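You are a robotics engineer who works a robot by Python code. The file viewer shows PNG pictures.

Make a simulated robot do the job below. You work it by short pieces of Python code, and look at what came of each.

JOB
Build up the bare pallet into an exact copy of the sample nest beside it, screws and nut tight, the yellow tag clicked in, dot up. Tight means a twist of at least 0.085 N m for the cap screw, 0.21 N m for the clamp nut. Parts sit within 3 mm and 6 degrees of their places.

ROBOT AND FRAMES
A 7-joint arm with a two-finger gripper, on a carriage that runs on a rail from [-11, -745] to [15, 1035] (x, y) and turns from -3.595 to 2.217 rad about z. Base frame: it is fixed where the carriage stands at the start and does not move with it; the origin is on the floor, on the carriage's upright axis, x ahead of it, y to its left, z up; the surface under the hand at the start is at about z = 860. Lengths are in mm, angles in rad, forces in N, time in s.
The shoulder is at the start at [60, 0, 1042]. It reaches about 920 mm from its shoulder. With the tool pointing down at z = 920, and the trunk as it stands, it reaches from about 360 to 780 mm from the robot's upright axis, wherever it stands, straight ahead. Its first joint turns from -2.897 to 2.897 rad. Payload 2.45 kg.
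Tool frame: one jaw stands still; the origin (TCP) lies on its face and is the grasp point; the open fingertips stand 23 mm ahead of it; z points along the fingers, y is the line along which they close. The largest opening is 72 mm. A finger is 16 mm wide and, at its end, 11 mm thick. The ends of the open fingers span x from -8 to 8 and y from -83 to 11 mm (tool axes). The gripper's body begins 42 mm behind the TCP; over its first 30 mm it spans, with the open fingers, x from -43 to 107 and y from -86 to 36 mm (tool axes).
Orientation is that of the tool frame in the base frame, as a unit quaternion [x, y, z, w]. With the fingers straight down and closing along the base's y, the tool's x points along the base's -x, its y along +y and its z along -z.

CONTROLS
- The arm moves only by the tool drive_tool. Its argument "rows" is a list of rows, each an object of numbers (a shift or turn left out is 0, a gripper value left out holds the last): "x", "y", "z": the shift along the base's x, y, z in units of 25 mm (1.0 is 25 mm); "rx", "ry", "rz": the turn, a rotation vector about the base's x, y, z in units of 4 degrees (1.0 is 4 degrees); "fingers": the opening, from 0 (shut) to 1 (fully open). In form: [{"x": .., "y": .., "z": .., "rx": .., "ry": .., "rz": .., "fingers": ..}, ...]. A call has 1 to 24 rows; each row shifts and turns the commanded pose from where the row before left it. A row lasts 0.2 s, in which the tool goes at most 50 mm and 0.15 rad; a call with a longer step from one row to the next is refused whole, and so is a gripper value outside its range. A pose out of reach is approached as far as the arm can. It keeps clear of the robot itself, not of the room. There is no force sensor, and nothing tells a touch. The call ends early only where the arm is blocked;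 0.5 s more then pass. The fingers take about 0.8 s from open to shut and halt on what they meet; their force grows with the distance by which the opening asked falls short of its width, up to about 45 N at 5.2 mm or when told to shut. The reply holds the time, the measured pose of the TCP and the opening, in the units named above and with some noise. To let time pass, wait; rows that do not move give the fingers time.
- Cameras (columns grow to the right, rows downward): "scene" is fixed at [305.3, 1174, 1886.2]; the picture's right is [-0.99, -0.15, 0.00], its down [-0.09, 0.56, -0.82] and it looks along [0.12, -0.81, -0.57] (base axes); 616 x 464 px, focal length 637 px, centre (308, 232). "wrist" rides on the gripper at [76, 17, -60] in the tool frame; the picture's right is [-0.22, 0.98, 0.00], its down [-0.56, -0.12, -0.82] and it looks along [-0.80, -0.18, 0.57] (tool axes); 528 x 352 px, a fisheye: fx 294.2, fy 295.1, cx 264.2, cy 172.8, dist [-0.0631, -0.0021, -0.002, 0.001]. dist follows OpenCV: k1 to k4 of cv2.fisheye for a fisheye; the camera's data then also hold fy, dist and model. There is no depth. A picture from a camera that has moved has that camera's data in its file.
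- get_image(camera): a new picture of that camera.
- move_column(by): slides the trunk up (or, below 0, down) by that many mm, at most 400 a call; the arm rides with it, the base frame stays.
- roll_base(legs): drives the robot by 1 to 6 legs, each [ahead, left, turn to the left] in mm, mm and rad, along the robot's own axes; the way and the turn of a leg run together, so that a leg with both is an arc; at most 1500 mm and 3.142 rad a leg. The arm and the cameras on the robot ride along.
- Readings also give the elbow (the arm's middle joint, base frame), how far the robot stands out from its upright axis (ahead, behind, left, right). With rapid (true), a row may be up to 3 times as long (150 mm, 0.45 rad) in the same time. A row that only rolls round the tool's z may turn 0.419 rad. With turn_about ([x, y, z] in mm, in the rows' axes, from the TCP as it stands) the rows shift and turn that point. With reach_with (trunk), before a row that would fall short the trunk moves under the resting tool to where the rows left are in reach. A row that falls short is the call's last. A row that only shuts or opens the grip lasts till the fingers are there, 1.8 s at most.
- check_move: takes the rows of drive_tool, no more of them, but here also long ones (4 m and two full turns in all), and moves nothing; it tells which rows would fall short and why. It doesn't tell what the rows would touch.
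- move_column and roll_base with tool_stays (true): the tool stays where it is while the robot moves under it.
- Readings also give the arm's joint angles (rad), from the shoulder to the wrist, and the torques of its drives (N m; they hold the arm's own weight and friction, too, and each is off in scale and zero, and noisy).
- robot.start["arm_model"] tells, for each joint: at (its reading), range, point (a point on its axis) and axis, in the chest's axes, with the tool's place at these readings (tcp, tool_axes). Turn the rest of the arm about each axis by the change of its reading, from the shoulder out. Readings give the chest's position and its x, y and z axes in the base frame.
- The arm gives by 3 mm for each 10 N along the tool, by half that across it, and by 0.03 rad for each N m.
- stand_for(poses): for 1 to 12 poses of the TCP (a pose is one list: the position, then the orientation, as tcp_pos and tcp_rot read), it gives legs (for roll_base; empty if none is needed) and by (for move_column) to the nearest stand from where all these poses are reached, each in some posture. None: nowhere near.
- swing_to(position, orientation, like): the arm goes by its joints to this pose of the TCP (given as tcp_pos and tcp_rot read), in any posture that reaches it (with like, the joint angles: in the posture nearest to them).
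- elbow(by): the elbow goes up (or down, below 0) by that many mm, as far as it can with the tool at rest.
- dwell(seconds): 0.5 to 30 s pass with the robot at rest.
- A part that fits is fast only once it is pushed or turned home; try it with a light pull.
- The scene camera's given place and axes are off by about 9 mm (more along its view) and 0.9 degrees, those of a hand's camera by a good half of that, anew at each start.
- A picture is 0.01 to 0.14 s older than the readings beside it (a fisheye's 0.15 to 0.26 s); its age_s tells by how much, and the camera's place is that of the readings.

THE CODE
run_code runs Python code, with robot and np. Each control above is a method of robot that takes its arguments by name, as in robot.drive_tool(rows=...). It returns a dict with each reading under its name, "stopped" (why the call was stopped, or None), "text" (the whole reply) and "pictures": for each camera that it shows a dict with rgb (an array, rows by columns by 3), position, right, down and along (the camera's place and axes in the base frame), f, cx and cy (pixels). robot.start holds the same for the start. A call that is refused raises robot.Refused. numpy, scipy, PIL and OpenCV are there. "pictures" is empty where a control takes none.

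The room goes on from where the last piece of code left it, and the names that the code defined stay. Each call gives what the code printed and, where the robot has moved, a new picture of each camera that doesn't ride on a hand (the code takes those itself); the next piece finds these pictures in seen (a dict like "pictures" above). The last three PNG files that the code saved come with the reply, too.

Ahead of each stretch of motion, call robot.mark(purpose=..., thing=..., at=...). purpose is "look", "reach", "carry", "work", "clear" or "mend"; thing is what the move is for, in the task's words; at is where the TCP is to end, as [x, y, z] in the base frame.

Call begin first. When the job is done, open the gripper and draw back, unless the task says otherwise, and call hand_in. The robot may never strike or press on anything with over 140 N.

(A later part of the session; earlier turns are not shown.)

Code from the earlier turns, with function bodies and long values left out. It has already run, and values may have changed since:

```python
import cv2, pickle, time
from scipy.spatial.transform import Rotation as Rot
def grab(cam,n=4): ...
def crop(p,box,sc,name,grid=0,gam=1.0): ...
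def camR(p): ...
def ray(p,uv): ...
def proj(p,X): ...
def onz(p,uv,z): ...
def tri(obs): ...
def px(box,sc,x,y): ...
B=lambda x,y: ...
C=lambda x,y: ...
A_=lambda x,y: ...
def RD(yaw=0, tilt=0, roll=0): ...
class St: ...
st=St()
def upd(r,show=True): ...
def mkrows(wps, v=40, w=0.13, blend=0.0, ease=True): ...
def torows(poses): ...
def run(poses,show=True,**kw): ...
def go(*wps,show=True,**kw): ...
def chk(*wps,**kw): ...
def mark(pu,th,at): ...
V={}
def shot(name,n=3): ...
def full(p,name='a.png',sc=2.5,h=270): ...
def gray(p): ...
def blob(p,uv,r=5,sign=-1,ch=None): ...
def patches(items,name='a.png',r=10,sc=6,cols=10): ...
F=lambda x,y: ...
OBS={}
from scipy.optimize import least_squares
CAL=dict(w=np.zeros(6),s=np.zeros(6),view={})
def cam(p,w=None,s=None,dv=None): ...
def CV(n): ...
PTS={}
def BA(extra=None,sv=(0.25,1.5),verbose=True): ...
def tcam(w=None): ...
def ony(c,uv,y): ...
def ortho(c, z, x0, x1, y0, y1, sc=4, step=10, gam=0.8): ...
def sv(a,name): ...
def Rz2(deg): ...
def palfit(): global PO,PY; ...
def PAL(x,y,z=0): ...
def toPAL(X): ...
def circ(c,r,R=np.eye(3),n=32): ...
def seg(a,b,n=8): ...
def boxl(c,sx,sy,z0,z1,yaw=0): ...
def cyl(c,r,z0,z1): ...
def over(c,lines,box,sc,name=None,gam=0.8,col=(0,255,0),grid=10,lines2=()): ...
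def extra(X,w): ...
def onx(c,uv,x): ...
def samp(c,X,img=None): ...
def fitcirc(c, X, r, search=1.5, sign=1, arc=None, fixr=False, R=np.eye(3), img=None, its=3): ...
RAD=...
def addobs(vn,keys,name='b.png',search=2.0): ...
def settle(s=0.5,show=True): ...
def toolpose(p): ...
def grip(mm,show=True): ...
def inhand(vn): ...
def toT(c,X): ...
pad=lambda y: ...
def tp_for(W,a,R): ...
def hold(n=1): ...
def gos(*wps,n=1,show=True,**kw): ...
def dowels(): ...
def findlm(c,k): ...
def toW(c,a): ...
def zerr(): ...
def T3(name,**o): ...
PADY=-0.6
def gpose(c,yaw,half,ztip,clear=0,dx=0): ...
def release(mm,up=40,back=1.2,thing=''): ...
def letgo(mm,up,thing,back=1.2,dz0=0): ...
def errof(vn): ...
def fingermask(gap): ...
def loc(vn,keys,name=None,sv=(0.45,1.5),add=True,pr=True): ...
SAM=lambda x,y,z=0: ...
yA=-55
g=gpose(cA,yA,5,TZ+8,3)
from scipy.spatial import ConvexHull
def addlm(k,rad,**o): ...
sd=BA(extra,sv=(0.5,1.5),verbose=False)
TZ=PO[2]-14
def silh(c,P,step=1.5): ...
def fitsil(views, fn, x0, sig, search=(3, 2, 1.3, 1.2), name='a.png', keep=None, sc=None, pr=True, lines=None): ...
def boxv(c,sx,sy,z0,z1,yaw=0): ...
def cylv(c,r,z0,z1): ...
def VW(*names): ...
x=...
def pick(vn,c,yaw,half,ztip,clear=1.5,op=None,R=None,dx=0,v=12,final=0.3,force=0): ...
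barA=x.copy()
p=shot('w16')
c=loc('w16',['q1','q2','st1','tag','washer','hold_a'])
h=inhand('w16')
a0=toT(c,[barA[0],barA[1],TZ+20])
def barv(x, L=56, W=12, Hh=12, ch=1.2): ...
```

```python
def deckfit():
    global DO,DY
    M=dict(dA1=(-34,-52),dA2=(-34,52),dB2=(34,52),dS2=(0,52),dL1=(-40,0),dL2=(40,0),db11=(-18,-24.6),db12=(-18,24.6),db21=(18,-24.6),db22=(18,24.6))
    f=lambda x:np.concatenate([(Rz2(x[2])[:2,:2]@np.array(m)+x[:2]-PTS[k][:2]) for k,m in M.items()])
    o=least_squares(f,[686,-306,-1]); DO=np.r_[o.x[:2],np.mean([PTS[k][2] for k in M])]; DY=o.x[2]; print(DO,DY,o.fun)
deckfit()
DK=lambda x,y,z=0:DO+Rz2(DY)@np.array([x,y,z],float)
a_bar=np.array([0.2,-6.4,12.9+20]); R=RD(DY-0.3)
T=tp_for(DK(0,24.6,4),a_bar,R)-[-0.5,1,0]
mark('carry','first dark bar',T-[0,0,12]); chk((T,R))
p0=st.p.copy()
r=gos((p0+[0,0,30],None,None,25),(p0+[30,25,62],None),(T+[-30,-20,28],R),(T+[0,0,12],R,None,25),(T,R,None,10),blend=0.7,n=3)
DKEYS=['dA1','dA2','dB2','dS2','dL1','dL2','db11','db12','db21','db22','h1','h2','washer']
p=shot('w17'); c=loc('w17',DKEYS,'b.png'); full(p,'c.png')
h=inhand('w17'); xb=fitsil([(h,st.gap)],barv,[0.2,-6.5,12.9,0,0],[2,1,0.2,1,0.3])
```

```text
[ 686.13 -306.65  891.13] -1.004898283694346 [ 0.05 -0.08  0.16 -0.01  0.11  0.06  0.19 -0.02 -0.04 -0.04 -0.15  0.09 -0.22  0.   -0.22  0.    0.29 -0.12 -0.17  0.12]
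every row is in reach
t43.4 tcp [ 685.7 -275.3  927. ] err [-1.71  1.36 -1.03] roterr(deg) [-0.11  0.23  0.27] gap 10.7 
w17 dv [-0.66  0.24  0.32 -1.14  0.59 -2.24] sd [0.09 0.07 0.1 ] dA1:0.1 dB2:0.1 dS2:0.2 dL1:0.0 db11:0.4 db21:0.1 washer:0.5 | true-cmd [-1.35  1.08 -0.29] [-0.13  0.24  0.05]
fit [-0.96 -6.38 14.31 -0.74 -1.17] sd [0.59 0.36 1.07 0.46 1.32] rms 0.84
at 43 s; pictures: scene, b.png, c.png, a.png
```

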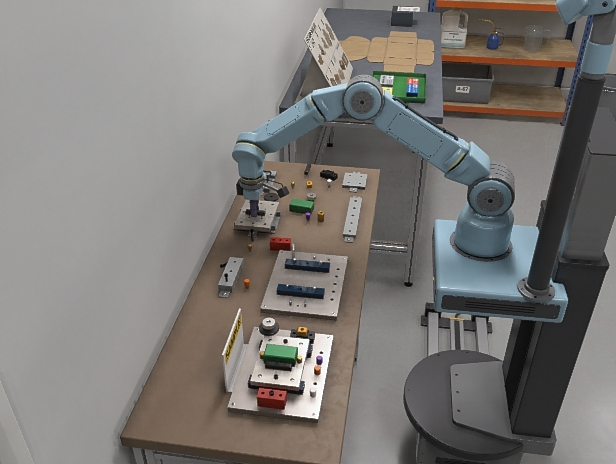

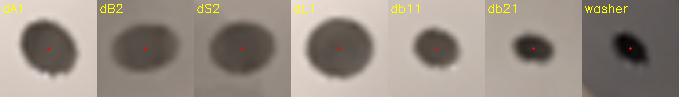

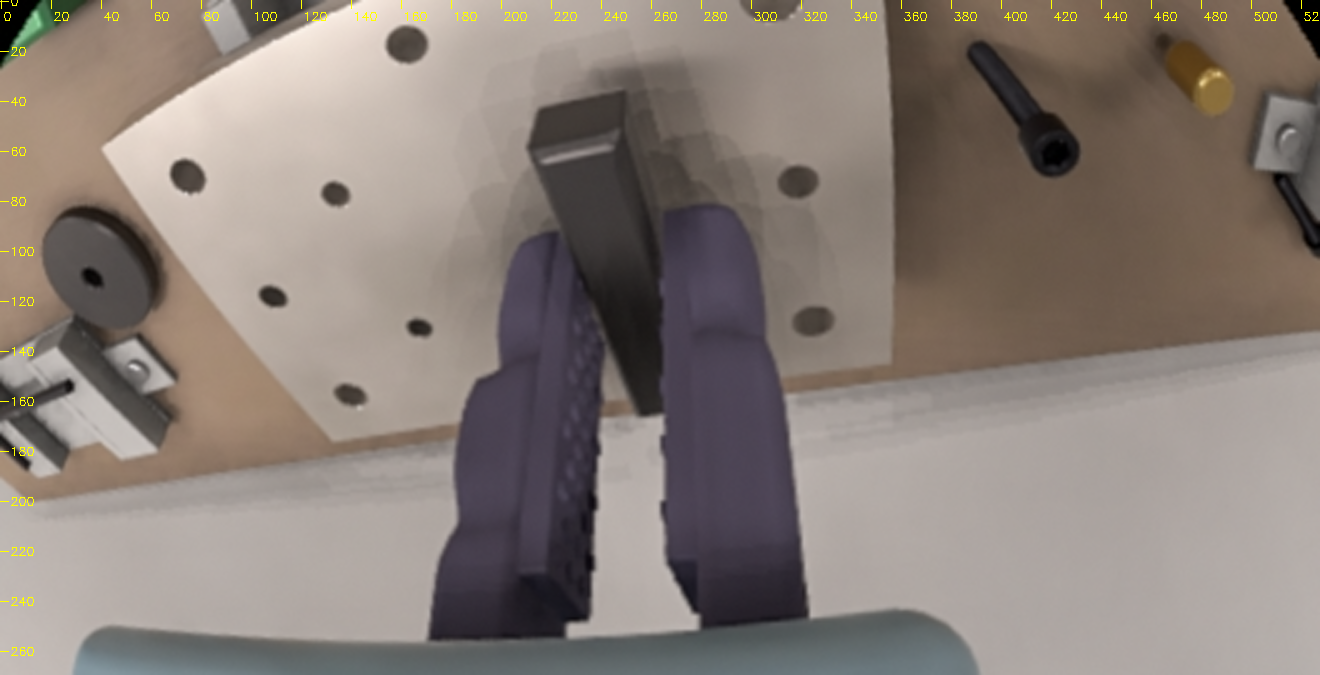

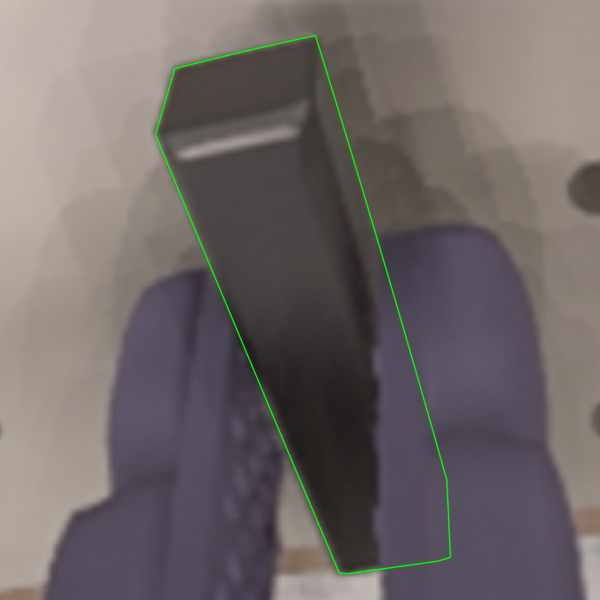

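```python
import inspect
def _rob(r): return np.sign(r)*np.sqrt(np.log1p(r*r))
def fitsil(views,fn,x0,sig,search=(3,2,1.3,1.2),name='a.png',keep=None,sc=None,pr=True,lines=None,pv=False,xs=None):
    # fn(x) or fn(x,view index) if pv
    x0=np.array(x0,float); x=x0.copy() if xs is None else np.array(xs,float); sig=np.array(sig,float)
    def L(x,vi):
        b=fn(x,vi) if pv else fn(x); return b if isinstance(b,list) else [b]
    for s in search:
        D=[]
        for vi,(c,gap) in enumerate(views):
            m=cv2.dilate(fingermask(gap),np.ones((3,3))) if gap is not None else None
            bodies=L(x,vi); hulls=[cv2.convexHull(proj(c,P).astype(np.float32)) for P in bodies]
            img=c['rgb'].astype(np.float32)
            for bi,P in enumerate(bodies):
                I,N=silh(c,P); i,j,t=I[:,0].astype(int),I[:,1].astype(int),I[:,2:3]
                X=P[i]*(1-t)+P[j]*t; uv=proj(c,X); H_,W_=c['rgb'].shape[:2]
                ok=(uv[:,0]>3)&(uv[:,0]<W_-4)&(uv[:,1]>3)&(uv[:,1]<H_-4)
                if m is not None: ok&=m[np.clip(uv[:,1].astype(int),0,351),np.clip(uv[:,0].astype(int),0,527)]==0
                for bj,hh in enumerate(hulls):
                    if bj!=bi: ok&=np.array([cv2.pointPolygonTest(hh,(float(a),float(b)),True)<-1.0 for a,b in uv])
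                if keep is not None: ok&=keep(vi,X,uv,N)
                if not ok.any(): continue
                ts=np.linspace(-s,s,int(s*8)+1)
                Q=(uv[:,None,:]+N[:,None,:2]*ts[None,:,None]).astype(np.float32)
                g=cv2.remap(img,Q[...,0],Q[...,1],cv2.INTER_CUBIC)
                e=np.linalg.norm(np.gradient(g,axis=1),axis=2); mx=e.max(1)
                w=np.maximum(e-0.7*mx[:,None],0)+1e-9; o=(w*ts).sum(1)/w.sum(1)
                wt=np.minimum(mx/max(np.median(mx[ok]),1e-3),1)*np.sqrt(N[:,2])
                D.append((vi,c,bi,i[ok],j[ok],t[ok],(uv+N[:,:2]*o[:,None])[ok],N[ok,:2],wt[ok]))
        def res(x):
            B_=[L(x,vi) for vi in range(len(views))]; out=[]
            for vi,c,bi,i,j,t,U,N,wt in D:
                P=B_[vi][bi]; out.append(0.4*wt*_rob(((proj(c,P[i]*(1-t)+P[j]*t)-U)*N).sum(1)/(0.25*s)))
            return np.concatenate(out+[(x-x0)/sig])
        o=least_squares(res,x,x_scale=np.minimum(sig,1),max_nfev=30); x=o.x
    if pr: print('fit',x,'sd',np.sqrt(np.diag(np.linalg.inv(o.jac.T@o.jac))),'rms %.2f'%(0.75*np.sqrt(np.mean(o.fun**2))))
    if name:
        tiles=[]
        for vi,(c,gap) in enumerate(views):
            uv=proj(c,np.vstack(L(x,vi))); cx,cy=(uv.min(0)+uv.max(0))/2; hw=max(np.ptp(uv,axis=0).max()/2+8,12); S_=sc or min(1300//len(views),560)
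            k=S_/(2*int(hw)); box=(int(cx)-int(hw),int(cy)-int(hw),int(cx)+int(hw),int(cy)+int(hw))
            ls=[]
            for P in L(x,vi):
                vs=ConvexHull(proj(c,P)).vertices; ls.append(P[np.r_[vs,vs[0]]])
            a=over(c,ls,box,k,grid=0,lines2=lines(x) if lines else ()); tiles.append(cv2.resize(a,(S_,S_)))
        sv(np.hstack(tiles),name)
    return x
def barshape(L,W,Hh,ch):  # z=0 at the bottom, up
    return np.vstack([boxv([0,0],L,W,0,Hh-ch),boxv([0,0],L-0.6*ch,W-0.6*ch,Hh-0.3*ch,Hh-0.3*ch),boxv([0,0],L-2*ch,W-2*ch,Hh,Hh)])
FL=np.diag([-1.,1,-1])
def fn(x,vi):
    P=barshape(*x[4:8])
    if vi<3: return P@Rz2(x[2]).T+[x[0],x[1],TZ+x[3]]
    a=toT(CV('w16'),[x[0],x[1],TZ+x[3]])
    return Rot.from_euler('zy',[x[11],x[12]],degrees=True).apply(P@FL)+[a[0]+x[8],x[9],a[2]+x[10]]
x=fitsil(VW('w15','w14','w0')+[(inhand('w17'),10.7)],fn,[476.15,-464.3,-56.1,8,56,12,12,2,0,-6.5,0,0,0],[2,2,2,1,1,.5,1,1,0.3,1,0.2,1,0.3],pv=True)
a=toT(CV('w16'),[x[0],x[1],TZ+x[3]]); aB=np.array([a[0]+x[8],x[9],a[2]+x[10]]); print(aB)
c=CV('w17'); toDK=lambda X:Rz2(-DY)@(np.array(X)-DO)
for s in(18,-18): print(toDK(toW(c,aB+Rot.from_euler('zy',[x[11],x[12]],degrees=True).apply([s,0,8]))))
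for k in ['db11','db21','dL1','dS2','dB2','dA1']: print(k,fitcirc(c,PTS[k],RAD[k],1)[1:])
```

```text
fit [ 476.11 -464.46  -56.16    8.9    55.14   11.85   11.9     1.94    0.01   -5.98    0.01   -0.08   -0.01] sd [0.15 0.34 0.13 0.5  0.41 0.14 0.64 0.64 0.15 0.15 0.18 0.18 0.27] rms 0.13
[ 0.82 -5.98 23.77]
[-19.6   25.07   4.93]
[16.4  24.96  4.79]
db11 (np.float64(2.7310340434955687), 0.061236929577693264)
db21 (np.float64(2.612813495433132), 0.09118142449672384)
dL1 (np.float64(3.2990819656908257), 0.03839594048805863)
dS2 (np.float64(3.3572996368513115), 0.04424321707873207)
dB2 (np.float64(4.213468561145599), 0.07095896806022318)
dA1 (np.float64(4.173103678314556), 0.09286996354658489)
at 43 s; pictures: a.png
```

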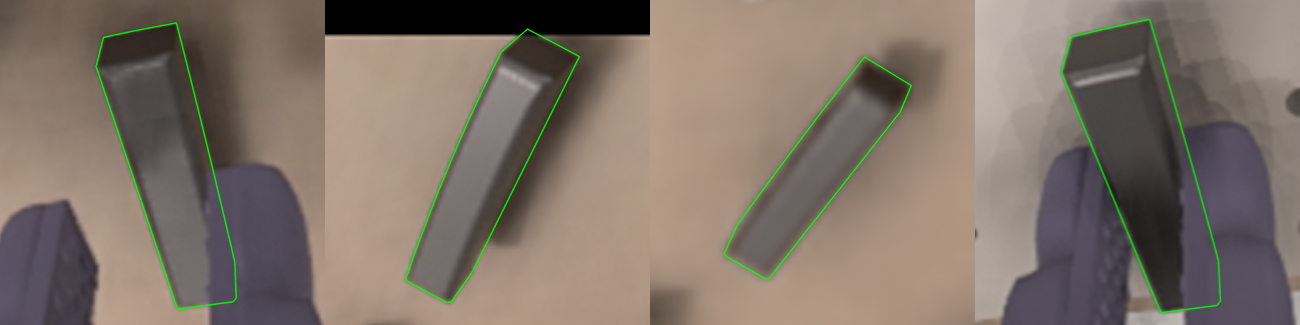

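```python
def barpos(c,aB): return toDK(toW(c,aB))
r=gos((st.p+[1.6,-0.4,-1.5],None,None,3),(st.p+[1.6,-0.4,-9],None),v=4,n=3); print(st.tau)
p=shot('w18'); c=loc('w18',DKEYS); print(barpos(c,aB))
```

```text
t44.9 tcp [ 687.7 -275.1  919.4] err [-1.31  1.96  0.37] roterr(deg) [-0.11  0.23  0.27] gap 10.7 
[ -0.19 -26.69   2.18  -8.21   0.04  -0.07   0.1 ]
w18 dv [-0.18 -1.12 -0.14 -0.95 -0.24 -2.56] sd [0.08 0.06 0.1 ] dA1:0.2 dB2:0.2 dS2:0.2 dL1:0.0 db11:0.5 db21:0.1 washer:0.4 | true-cmd [-1.43  0.83  1.03] [-0.14  0.26  0.02]
[-0.04 24.4   5.18]
at 45 s; pictures: scene
```

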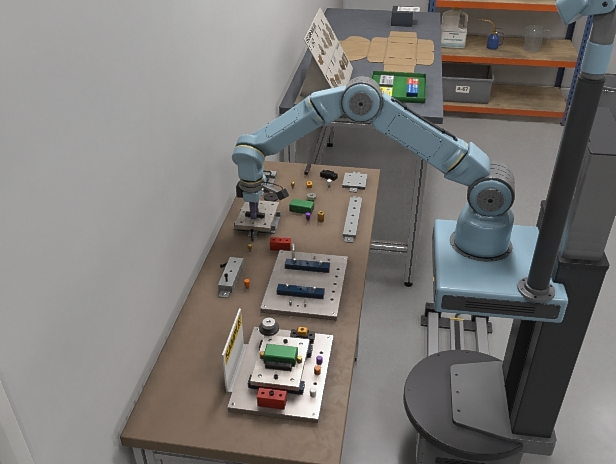

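```python
r=gos((st.p+[0,0,-7],None),v=4,n=3); print(st.tau)
p=shot('w19'); c=loc('w19',DKEYS); print(barpos(c,aB))
over(c,[toW(c,aB+np.array(l)@FL) for l in boxl([0,0],56,12,0,12)],(150,0,330,190),5,'a.png')
```

```text
t46.2 tcp [ 688.3 -275.6  915.1] err [-0.71  1.46  3.07] roterr(deg) [0.   0.11 0.27] gap 10.7 
[ -0.17 -23.88   1.74  -7.18  -0.08  -0.01   0.02]
w19 dv [-1.28 -0.62  0.22 -0.81 -0.27 -3.79] sd [0.08 0.06 0.09] dA1:0.1 dB2:0.2 dS2:0.3 dL1:0.0 db11:0.4 db21:0.1 washer:0.3 | true-cmd [-1.46  0.83  3.73] [-0.13  0.09  0.02]
[-0.01 24.41  0.87]
at 46 s; pictures: scene, a.png
```

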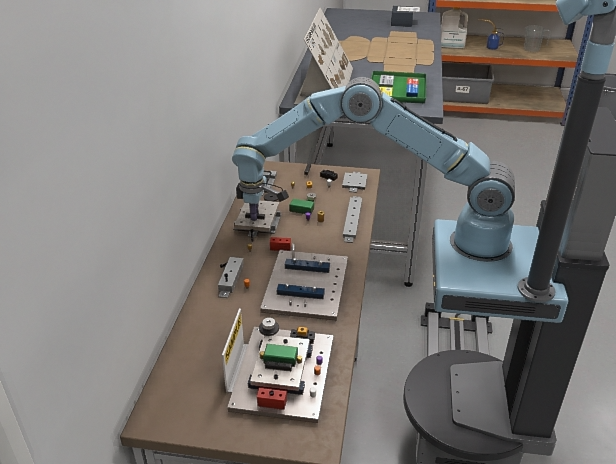

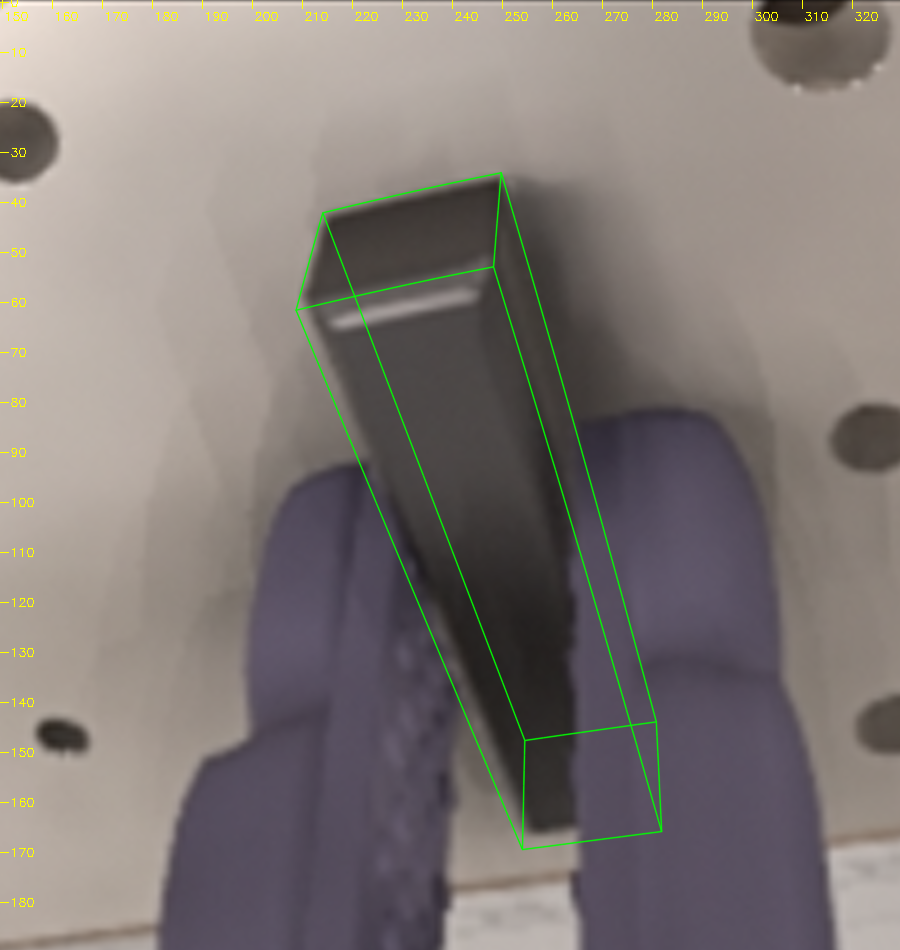

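```python
BS=barshape(55.5,11.9,12,2)
xB=fitsil(VW('w14','S0'),lambda x:BS@Rz2(x[2]).T+[x[0],x[1],TZ+8],[584,-608,-92],[5,8,8],search=(4,3,2,1.5))
g=gpose(xB[:2],xB[2],6,TZ+10,3)
chk((g+[0,0,25],RD(xB[2])))
letgo(20,35,'first dark bar',dz0=3)
mark('reach','second dark bar',g)
r=gos((st.p+[-10,-50,8],None),(g+[10,40,55],RD(xB[2]+8)),(g+[0,0,24],RD(xB[2]),22/72,15),blend=0.8,n=3)
p=shot('w20'); full(p,'b.png')
```

```text
fit [ 585.16 -614.62  -92.49] sd [0.31 0.69 0.77] rms 0.13
every row is in reach
t47.9 tcp [ 687.6 -274.3  949.7] err [-1.43  1.56 -0.33] roterr(deg) [-0.11  0.12  0.27] gap 19.5 
t51.9 tcp [ 594.2 -613.5  917.5] err [-0.55  1.53  1.74] roterr(deg) [0.08 0.08 0.06] gap 22.0
at 52 s; pictures: scene, a.png, b.png
```

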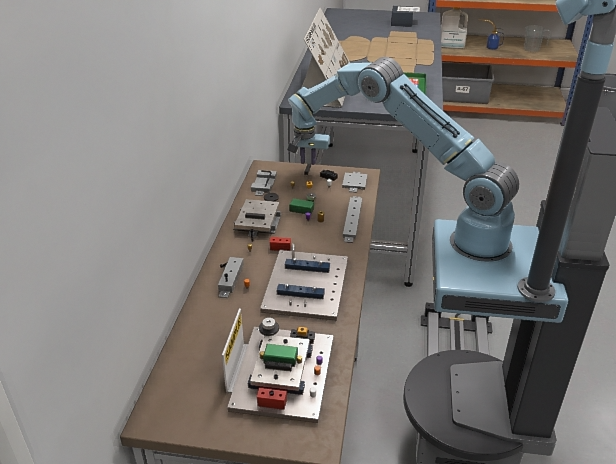

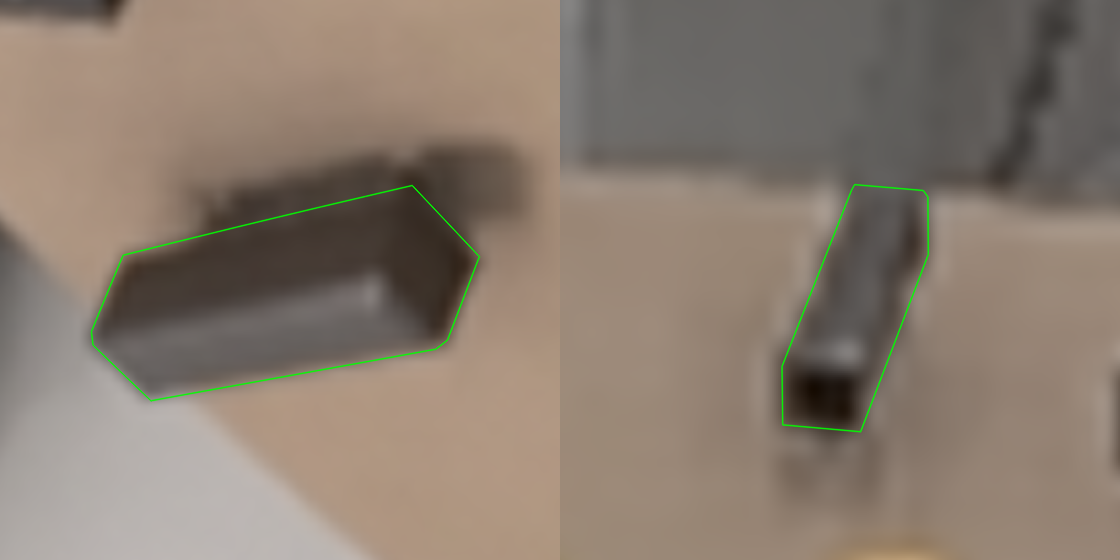

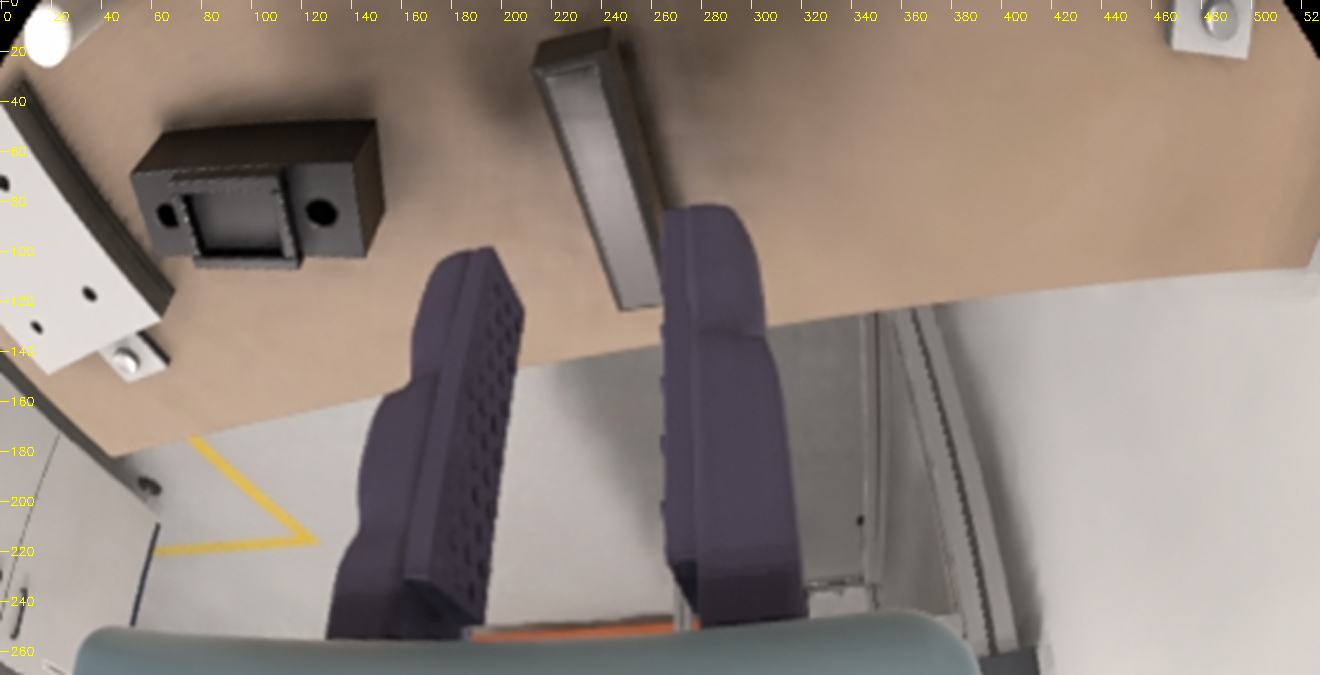

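```python
addlm('q3',2.7,w20=(F(90,294),4)); addlm('q2',2.7,w20=(F(37,327),4))
c=loc('w20',['q2','q3'])
BS=barshape(55.4,11.9,12,2)
xB=fitsil(VW('w20','w14'),lambda x:BS@Rz2(x[2]).T+[x[0],x[1],TZ+8.3],xB,[3,3,3],search=(4,3,2,1.2),name=None)
pick('w20',xB[:2],xB[2],6,TZ+10)
p=shot('w21'); c=loc('w21',['q2','q3']); a=toT(c,[xB[0],xB[1],TZ+8.3]); print(a)
if 9.5<st.gap<12.5:
    R=RD(DY-0.1); T=tp_for(DK(0,-24.6,3.5),np.array([a[0],-6.1,a[2]+8]),R)-[-1.4,1,0]
    mark('carry','second dark bar',T-[0,0,11.5])
    p0=st.p.copy()
    r=gos((p0+[0,0,30],None,None,25),(p0+[10,40,58],RD(xB[2]+10)),(T+[-5,-30,25],R),(T+[0,0,12],R,None,25),(T,R,None,10),blend=0.7,n=3)
    p=shot('w22'); c=loc('w22',['dA1','dA2','dB2','dS2','dL1','dL2','h1','h2','washer'],'b.png')
    hb=lambda x:Rot.from_euler('zy',[x[3],x[4]],degrees=True).apply(BS@FL)+x[:3]
    xb=fitsil([(inhand('w22'),st.gap)],hb,[a[0],-6.1,a[2],0,0],[1,1,0.3,1,0.3])
    print(toDK(toW(c,xb[:3])))
```

```text
w20 dv [ 0.01  0.23 -0.17  0.07 -0.55 -0.71] sd [0.39 0.26 0.31] q2:0.2 q3:0.1 | true-cmd [-0.03  1.1   2.1 ] [ 0.1   0.04 -0.01]
fit [ 585.31 -613.91  -95.19] sd [0.07 0.12 0.23] rms 0.26
t54.1 tcp [ 591.9 -615.2  889.4] err [-0.31  0.44 -0.26] roterr(deg) [0.  0.  0.4] gap 10.7 
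w21 dv [-0.28  0.13  0.58  0.13  0.55 -0.49] sd [0.46 0.25 0.32] q2:0.2 q3:0.2 | true-cmd [-0.51  0.06  0.85] [0.05 0.03 0.38]
[ 1.1  -6.49 23.46]
t58.4 tcp [ 688.7 -324.1  927.1] err [0.38 2.07 1.01] roterr(deg) [-0.11  0.34  0.3 ] gap 10.7 
w22 dv [-1.09 -0.94  0.59 -2.12 -0.29 -3.3 ] sd [0.1  0.11 0.11] dA1:0.2 dB2:0.1 dS2:0.2 dL2:0.3 washer:0.5 | true-cmd [-0.58  0.21  1.33] [-0.25  0.29  0.09]
fit [ 0.86 -6.16 23.43 -0.57  0.02] sd [0.18 0.11 0.26 0.2  0.27] rms 0.14
[  0.96 -25.54  12.9 ]
at 58 s; pictures: scene, b.png, a.png
```

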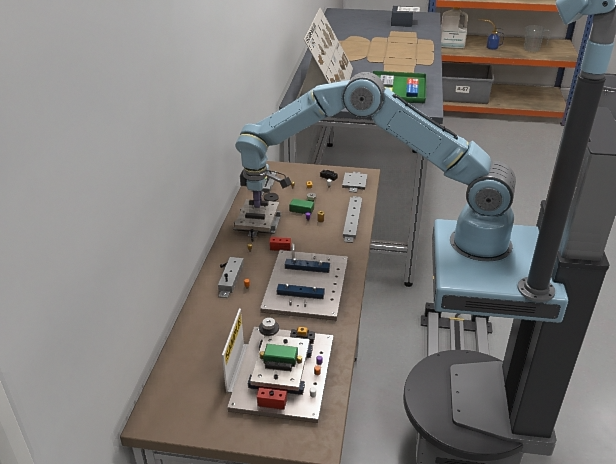

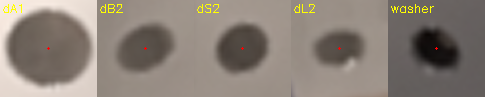

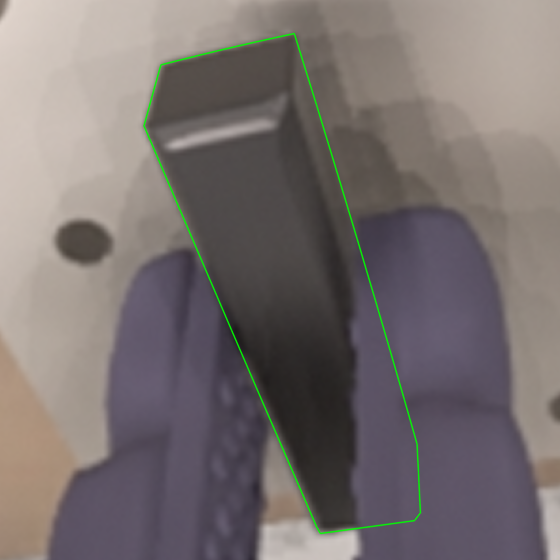

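```python
aB=xb[:3].copy(); K=['dA1','dA2','dB2','dS2','dL1','dL2','washer']
d=np.array([-0.96,0.85,0])
r=gos((st.p+d+[0,0,-1.5],None,None,3),(st.p+d+[0,0,-9],None),v=4,n=3)
p=shot('w23'); c=loc('w23',K); b=barpos(c,aB); print(b)
if b[2]<6:
    r=gos((st.p+[0,0,-b[2]-1.5],None),v=4,n=3)
    p=shot('w24'); c=loc('w24',K); print(barpos(c,aB)); full(p)
```

```text
t59.9 tcp [ 687.1 -323.1  917.8] err [-0.26  2.22  0.71] roterr(deg) [-0.11  0.34  0.3 ] gap 10.7 
w23 dv [-0.67 -0.86 -0.24 -1.9  -0.54 -3.39] sd [0.09 0.09 0.1 ] dA1:0.2 dB2:0.2 dS2:0.3 dL2:0.2 washer:0.4 | true-cmd [-0.9   0.45  0.66] [-0.25  0.31  0.04]
[ -0.35 -24.48   3.22]
t61.0 tcp [ 686.7 -323.7  915.1] err [-0.66  1.62  2.74] roterr(deg) [-0.23  0.    0.19] gap 10.7 
w24 dv [-0.5  -0.87  0.13 -1.13 -0.31  1.05] sd [0.09 0.09 0.1 ] dA1:0.0 dB2:0.0 dS2:0.3 dL2:0.2 washer:1.7 | true-cmd [-0.99  0.26  3.46] [-0.22  0.03  0.25]
[ -0.3  -24.66   1.29]
at 61 s; pictures: scene, a.png
```

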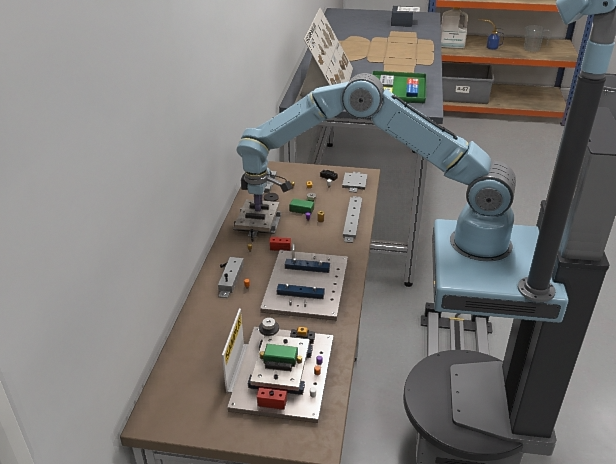

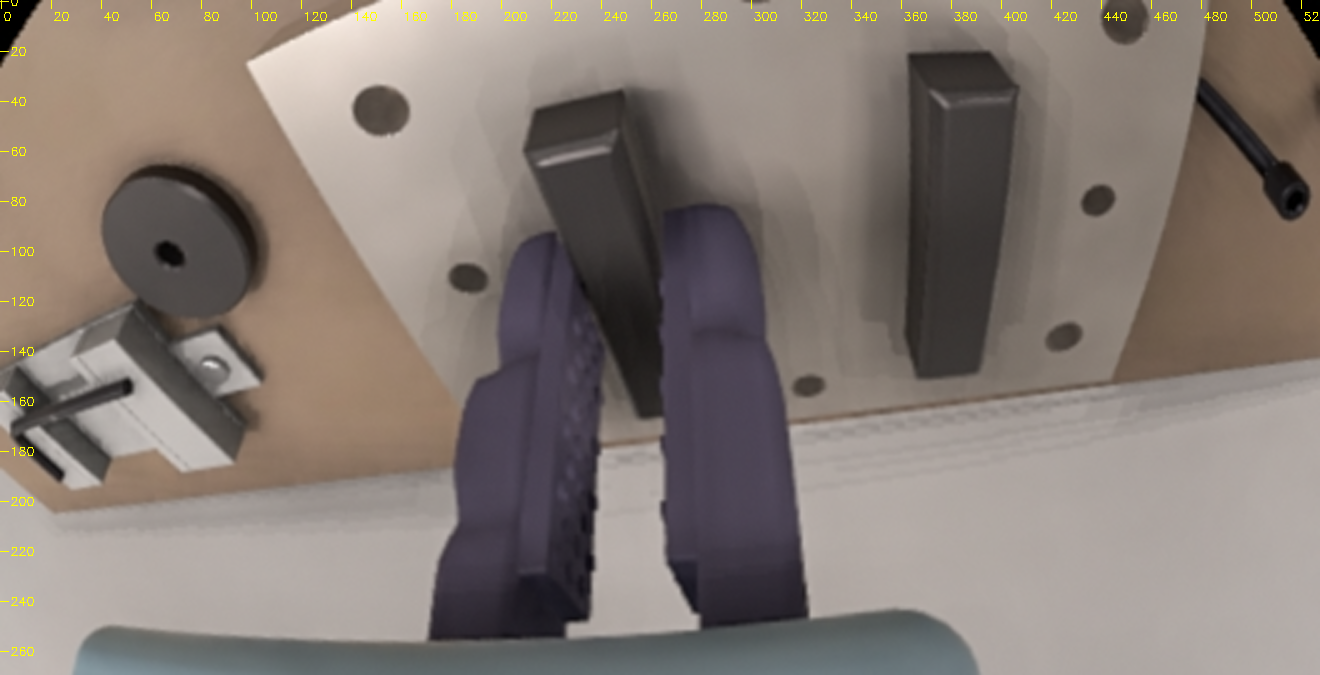

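```python
c=CV('w24'); e=errof('w24'); e[2]=0.6
# deck pose as seen now (in the frame of this view)
gd=gpose(DO,DY,30.6,DO[2]+1.0,2.0)-e
mark('reach','deck, by its two bars',gd)
p0=st.p.copy(); R=RD(DY-0.1)
ps=[(p0+[0,0.4,3],st.R,18/72),(p0+[0,1.2,3.5],st.R,18/72),(p0+[0,1.2,10],st.R,22/72),(p0+[0,2,20],st.R,26/72),(p0+[0,12,25],R,40/72),(np.r_[gd[:2],p0[2]+25]-[0,18,0],R,58/72),(np.r_[gd[:2],p0[2]+23]-[0,2,0],R,70/72),(np.r_[gd[:2],p0[2]+20],R,70/72)]
run(ps+[ps[-1]]*2)
p=shot('w25'); c=loc('w25',K+['dS1'] if 'dS1' in PTS else K); full(p)
for s in(-1,1):
    xx=fitsil(VW('w25'),lambda x:BS@Rz2(x[2]).T+[x[0],x[1],DO[2]+0.3],[*DK(0,24.6*s)[:2],DY],[1,1,1],name=None); print(toDK([xx[0],xx[1],0]),toT(c,[xx[0],xx[1],DO[2]]))
```

```text
t63.2 tcp [ 684.7 -272.9  933.1] err [-3.    0.82  0.74] roterr(deg) [-0.23  0.    0.19] gap 70.4 
w25 dv [ 0.13 -0.05 -0.18 -0.38  0.43  0.14] sd [0.12 0.08 0.12] dA1:0.2 dB2:0.0 dS2:0.5 dL1:0.2 dL2:0.3 washer:1.0 | true-cmd [-2.54 -0.04  0.9 ] [-0.24  0.04  0.14]
fit [ 684.95 -331.02   -1.13] sd [0.09 0.07 0.22] rms 0.19
[  -0.75  -24.39 -891.13] [ -0.78 -57.08  42.39]
fit [ 686.59 -282.36   -0.84] sd [0.07 0.05 0.16] rms 0.15
[   0.04   24.29 -891.13] [-1.6  -8.4  42.18]
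at 63 s; pictures: scene, a.png
```

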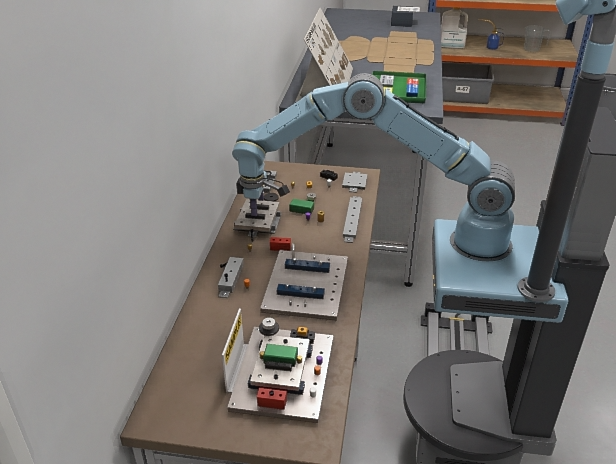

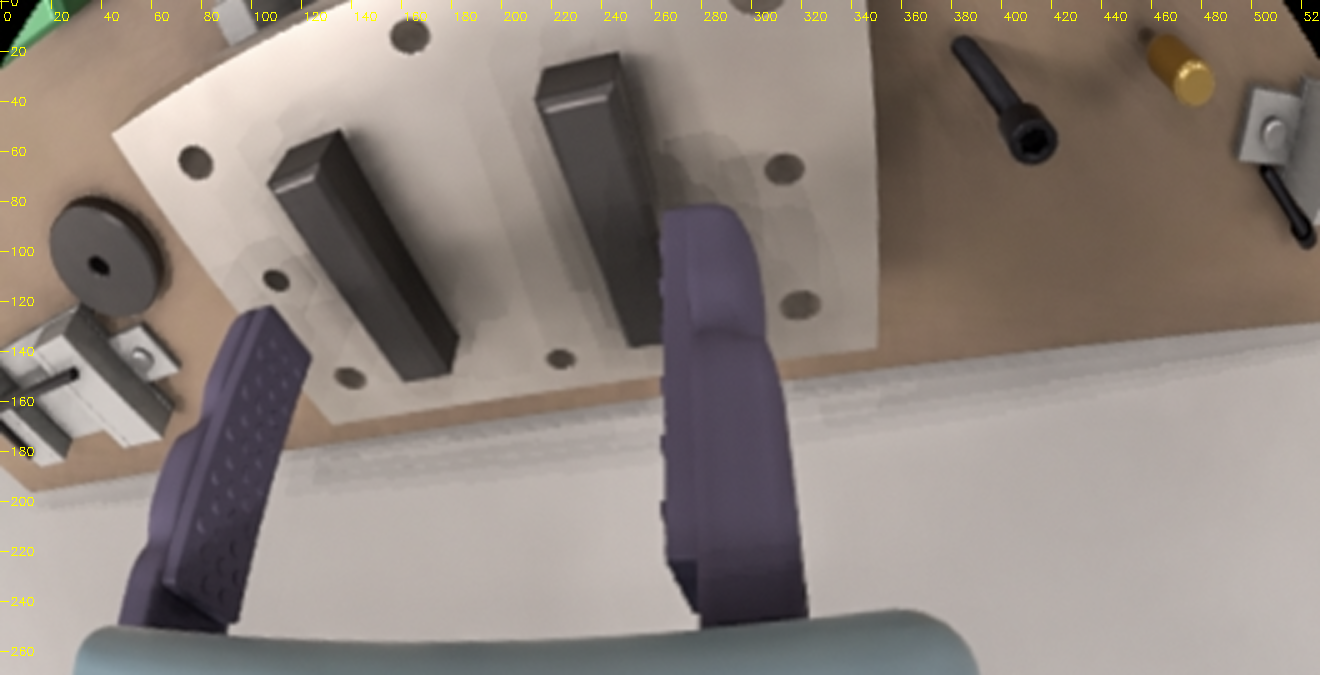

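```python
p1=st.p+[1.3,-0.5,-18.0]; p2=p1+[0,-1.4,0]
ps=mkrows([(p1,None)],v=8)+[(p2,st.R,st.f),(p2,st.R,0),(p2,st.R,0),(p2,st.R,0)]
run(ps); print(st.tau)
p=shot('w26'); 
def deck_inhand(vn,x0,keys=('dA1','dB2','dS2','dL1','dL2','dS1','dB1','dA2'),pr=True):
    M=dict(dA1=(-34,-52,4.2),dA2=(-34,52,4.2),dB1=(34,-52,4.2),dB2=(34,52,4.2),dS1=(0,-52,3.35),dS2=(0,52,3.35),dL1=(-40,0,3.3),dL2=(40,0,3.3))
    h=inhand(vn); m=cv2.distanceTransform(1-fingermask(V[vn]['gap']),cv2.DIST_L2,3); x=np.array(x0,float)
    P=lambda x,k:Rot.from_rotvec(np.radians(x[3:])).apply(FL@np.array([M[k][0],M[k][1],0.]))+x[:3]
    for it in range(2):
        ob={}
        for k in keys:
            X=P(x,k); u=proj(h,X); rp=np.linalg.norm(proj(h,circ(X,M[k][2]))-u,axis=1).max()
            if u[1]<rp*0.8 or m[int(u[1]),int(u[0])]<rp: continue
            uv=blob(h,u,rp*1.25+1); d=ray(h,uv)[0]; X=h['position']+d*(X[2]-h['position'][2])/d[2]
            ob[k]=proj(h,fitcirc(h,X,M[k][2],1.0)[0])
        o=least_squares(lambda x:np.concatenate([proj(h,P(x,k))-u for k,u in ob.items()]),x,loss='soft_l1',f_scale=0.3); x=o.x
    if pr: print('deck in hand',x,list(ob),'max res %.2f'%np.abs(o.fun).max())
    return x
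xd=deck_inhand('w26',[0,-30.8,24.2,0,0,0])
mark('carry','deck, by its two bars',PAL(0,31,28+24))
r=gos((st.p+[0,0,6],None),v=3,n=3); print(st.tau)
p=shot('w27'); xd=deck_inhand('w27',xd); full(p)
```

```text
t67.8 tcp [ 686.4 -276.7  927.2] err [-2.6  -1.08 12.84] roterr(deg) [-0.8   0.01 -0.16] gap 11.0 
[ -1.38 -11.26   2.8   -1.54   0.68  -0.24  -0.01]
deck in hand [-16.48 -33.15  34.36  12.92   8.46  15.82] ['dA1', 'dS2', 'dL1', 'dS1', 'dB1', 'dA2'] max res 21.06
t69.1 tcp [ 686.2 -276.4  927.4] err [-2.8  -0.78  7.04] roterr(deg) [-0.46  0.    0.07] gap 10.8 
[ -1.23 -19.     2.98  -4.34   0.56   0.51   0.08]
deck in hand [-25.51 -33.82  41.02  20.83  17.38  22.72] ['dA1', 'dL1', 'dS1', 'dB1', 'dA2'] max res 15.52
at 69 s; pictures: scene, a.png
```

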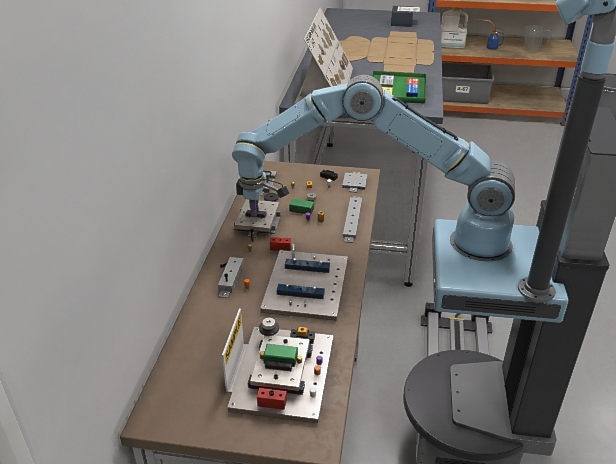

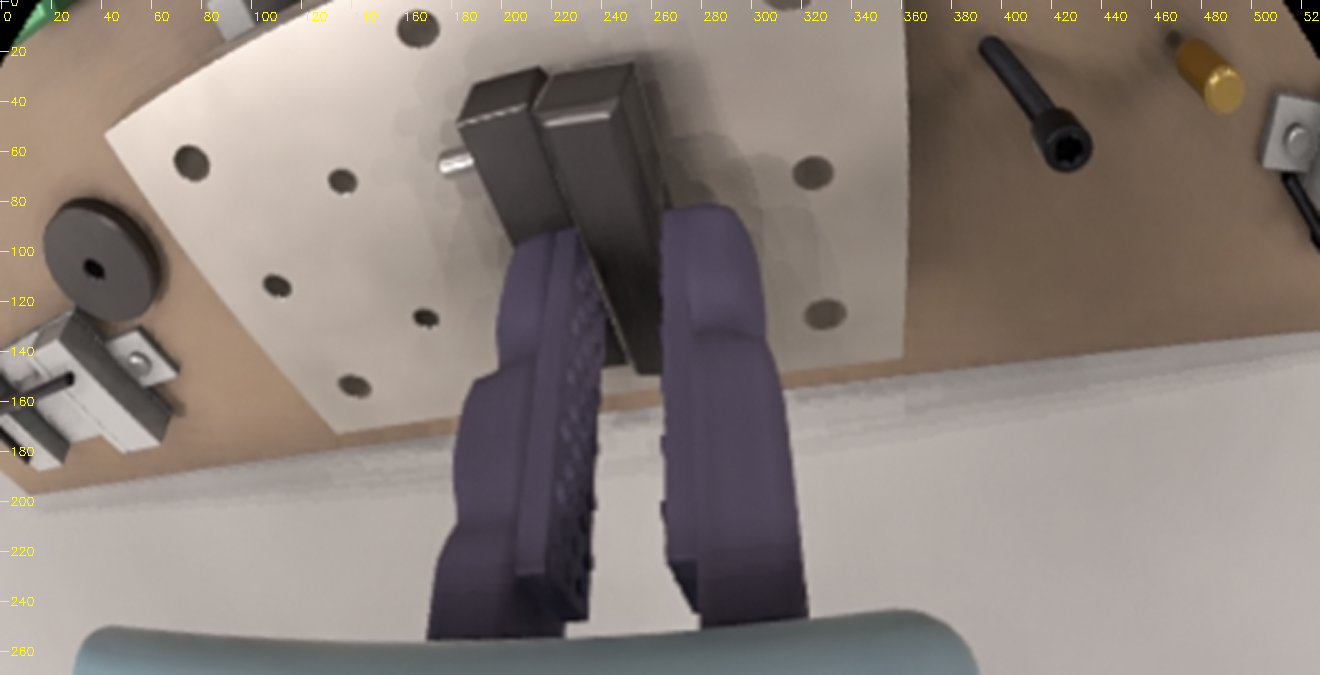

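```python
addk=['dA1','dB2','dS2','dL1','db11','db21','washer']
PTS['dS1']=DK(0,-52); PTS['dB1']=DK(34,-52); RAD.update(dS1=3.35,dB1=4.2,dA1=4.2,dB2=4.2,dA2=4.2,dS2=3.35,dL1=3.3,dL2=3.3)
c=loc('w27',addk+['dS1','dB1'],add=False,sv=(2,6))
xx=fitsil(VW('w27'),lambda x:BS@Rz2(x[2]).T+[x[0],x[1],DO[2]+x[3]],[*DK(0,24.6)[:2],DY,3],[0.3,1,1,4],name=None,keep=lambda vi,X,uv,N:(uv[:,0]>219)&((uv[:,1]<35)|(uv[:,1]>140)|(uv[:,0]>250)),search=(5,3,2,1.2)); print(toDK([xx[0],xx[1],DO[2]+xx[3]]))
over(c,boxl(xx,55.5,12,DO[2]+xx[3],DO[2]+xx[3]+12,DY),(150,0,300,170),6,'a.png',lines2=boxl(DK(0,12.4),55.5,12,DO[2],DO[2]+12,DY))
crop(V['w26'],(150,0,300,170),4,'b.png')
print(toDK(c['Tp']))
```

```text
w27 dv [ 0.6  -1.56 -0.08 -0.49  1.53  0.12] sd [0.13 0.09 0.11] dA1:0.1 dB2:0.1 dS2:0.4 dL1:0.1 db11:0.4 db21:0.1 washer:0.9 dS1:0.1 dB1:0.3 | true-cmd [-1.27 -2.29  7.18] [-0.51  0.08  0.01]
fit [ 686.51 -283.64   -1.32    4.4 ] sd [0.28 0.16 0.25 0.65] rms 0.28
[-0.02 23.02  4.4 ]
[ 1.1  28.76 36.41]
at 69 s; pictures: a.png, b.png
```

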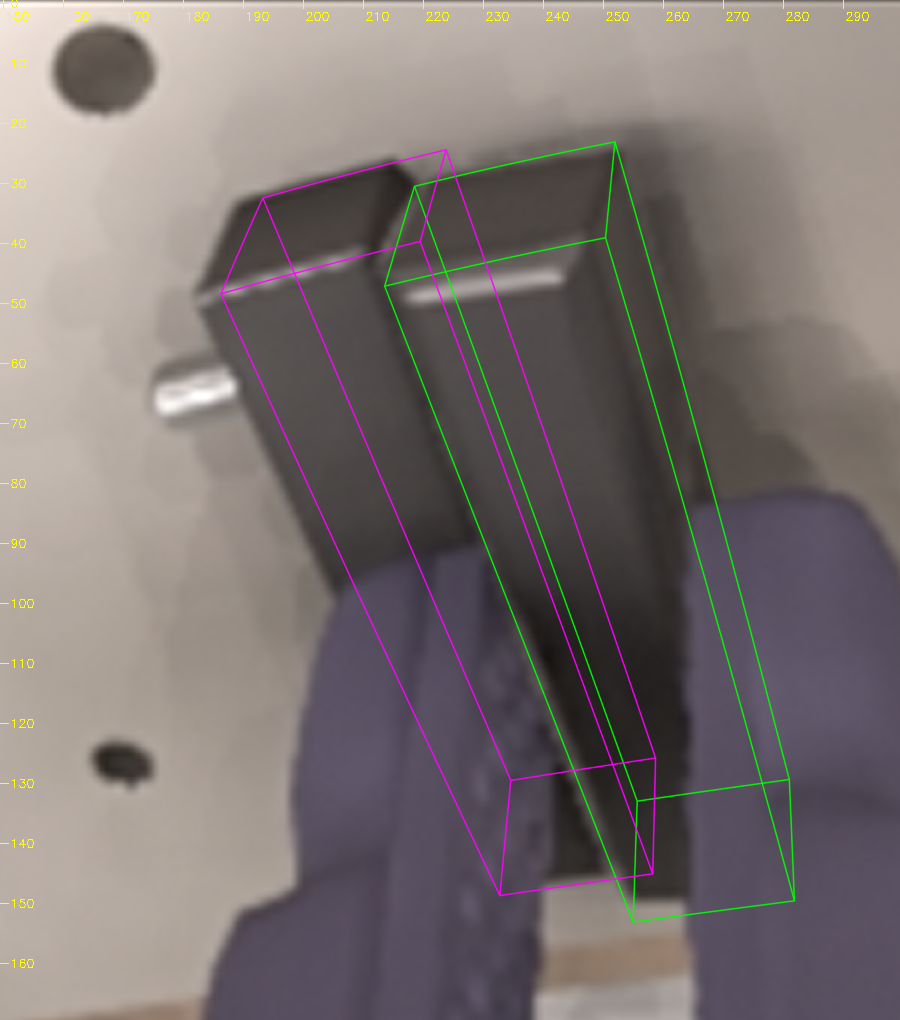

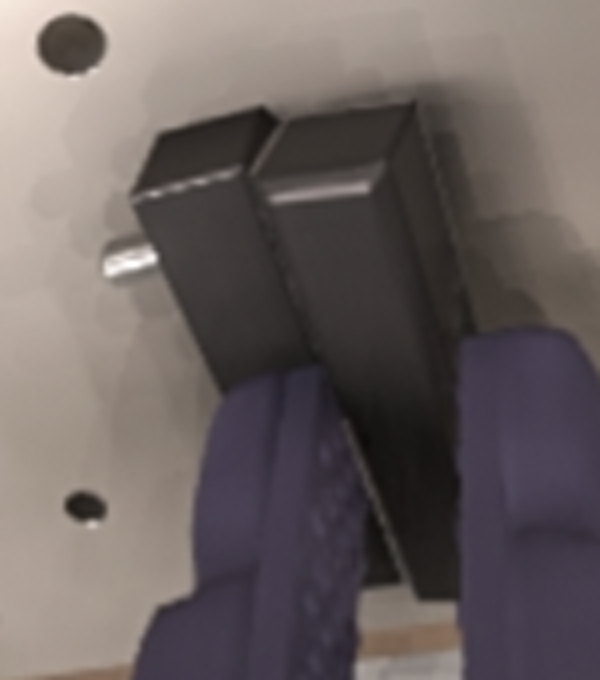

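```python
TIP=24.7
mark('mend','second dark bar, tipped on the deck',st.p+[0,1.5,5])
p0=st.p.copy()
ps=[(p0+[0,0,2.5],st.R,0),(p0+[0,0,5],st.R,0),(p0+[0,0,5],st.R,0)]+[(p0+[0,min(0.5*(i+1),1.5),5],st.R,g_/72) for i,g_ in enumerate([14,18,22,26,30,30,30])]
run(ps); p=shot('w28'); c=loc('w28',addk+['dS1','dB1'],add=False,sv=(2,6)); full(p); print(toDK(c['Tp']))
```

```text
t71.6 tcp [ 688.6 -272.5  927.7] err [-0.4   1.62  2.34] roterr(deg) [-0.34  0.    0.3 ] gap 29.0 
w28 dv [-0.87 -1.52 -0.12 -0.6   3.84 -1.54] sd [0.15 0.09 0.12] dA1:0.1 dB2:0.2 dS2:0.4 dL1:0.1 db11:0.5 washer:0.7 dS1:0.3 | true-cmd [-1.73  0.1   2.17] [-0.32  0.19  0.17]
[ 0.57 32.65 36.41]
at 72 s; pictures: scene, a.png
```

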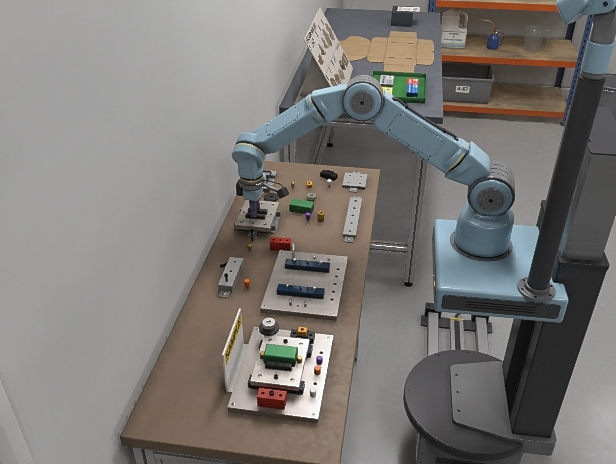

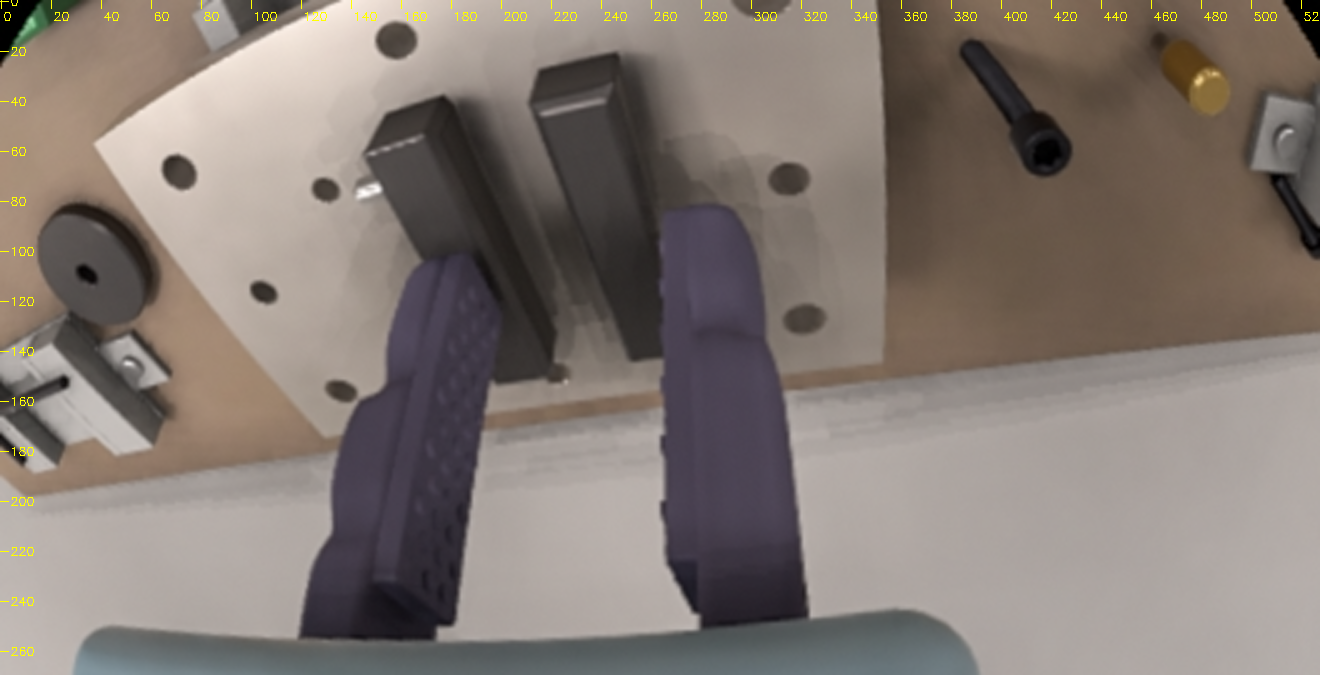

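```python
BSc=BS-[0,0,6]
def lying(x): return (Rot.from_euler('x',-90,degrees=True).apply(BSc))@Rz2(x[2]).T+[x[0],x[1],DO[2]+6]
xL=fitsil(VW('w28'),lying,[*DK(0,-3)[:2],DY],[3,4,4],search=(5,3,2,1.2),keep=lambda vi,X,uv,N:~((uv[:,0]<160)&(uv[:,1]>66)&(uv[:,1]<84))); print(toDK([xL[0],xL[1],DO[2]]))
xx=fitsil(VW('w28'),lambda x:BS@Rz2(x[2]).T+[x[0],x[1],DO[2]+x[3]],[*DK(0,24.6)[:2],DY,0],[0.3,1,1,4],name=None); print(toDK([xx[0],xx[1],DO[2]+xx[3]]))
Rp=RD(90+xL[2],55); cB=np.array([xL[0],xL[1],DO[2]+6])
tipW=cB+Rz2(xL[2])@np.array([-27.75-2.5,-2,2.2]); gp=tp_for(tipW,[0,PADY,TIP],Rp); print(gp)
Rq=RD(90+DY,-35); aBt=Rp.inv().apply(cB-gp); gq=tp_for(DK(0,-24.6,6+3),aBt,Rq); print(aBt,gq)
chk((st.p+[0,0,40],None),(gp+[0,0,40],Rp),(gp,Rp),(gp+[0,0,40],Rp),(gq+[0,0,30],Rq),(gq,Rq))
```

```text
fit [ 685.45 -307.56   -1.17] sd [0.07 0.07 0.19] rms 0.13
[-0.66 -0.92  0.  ]
fit [ 686.33 -281.9    -0.66   -0.23] sd [0.18 0.13 0.16 0.37] rms 0.15
[-0.23 24.75 -0.23]
[ 654.98 -288.7   913.49]
[ -2.95 -30.85  24.32] [ 654.57 -347.07  918.36]
every row is in reach
at 72 s; pictures: scene, a.png
```

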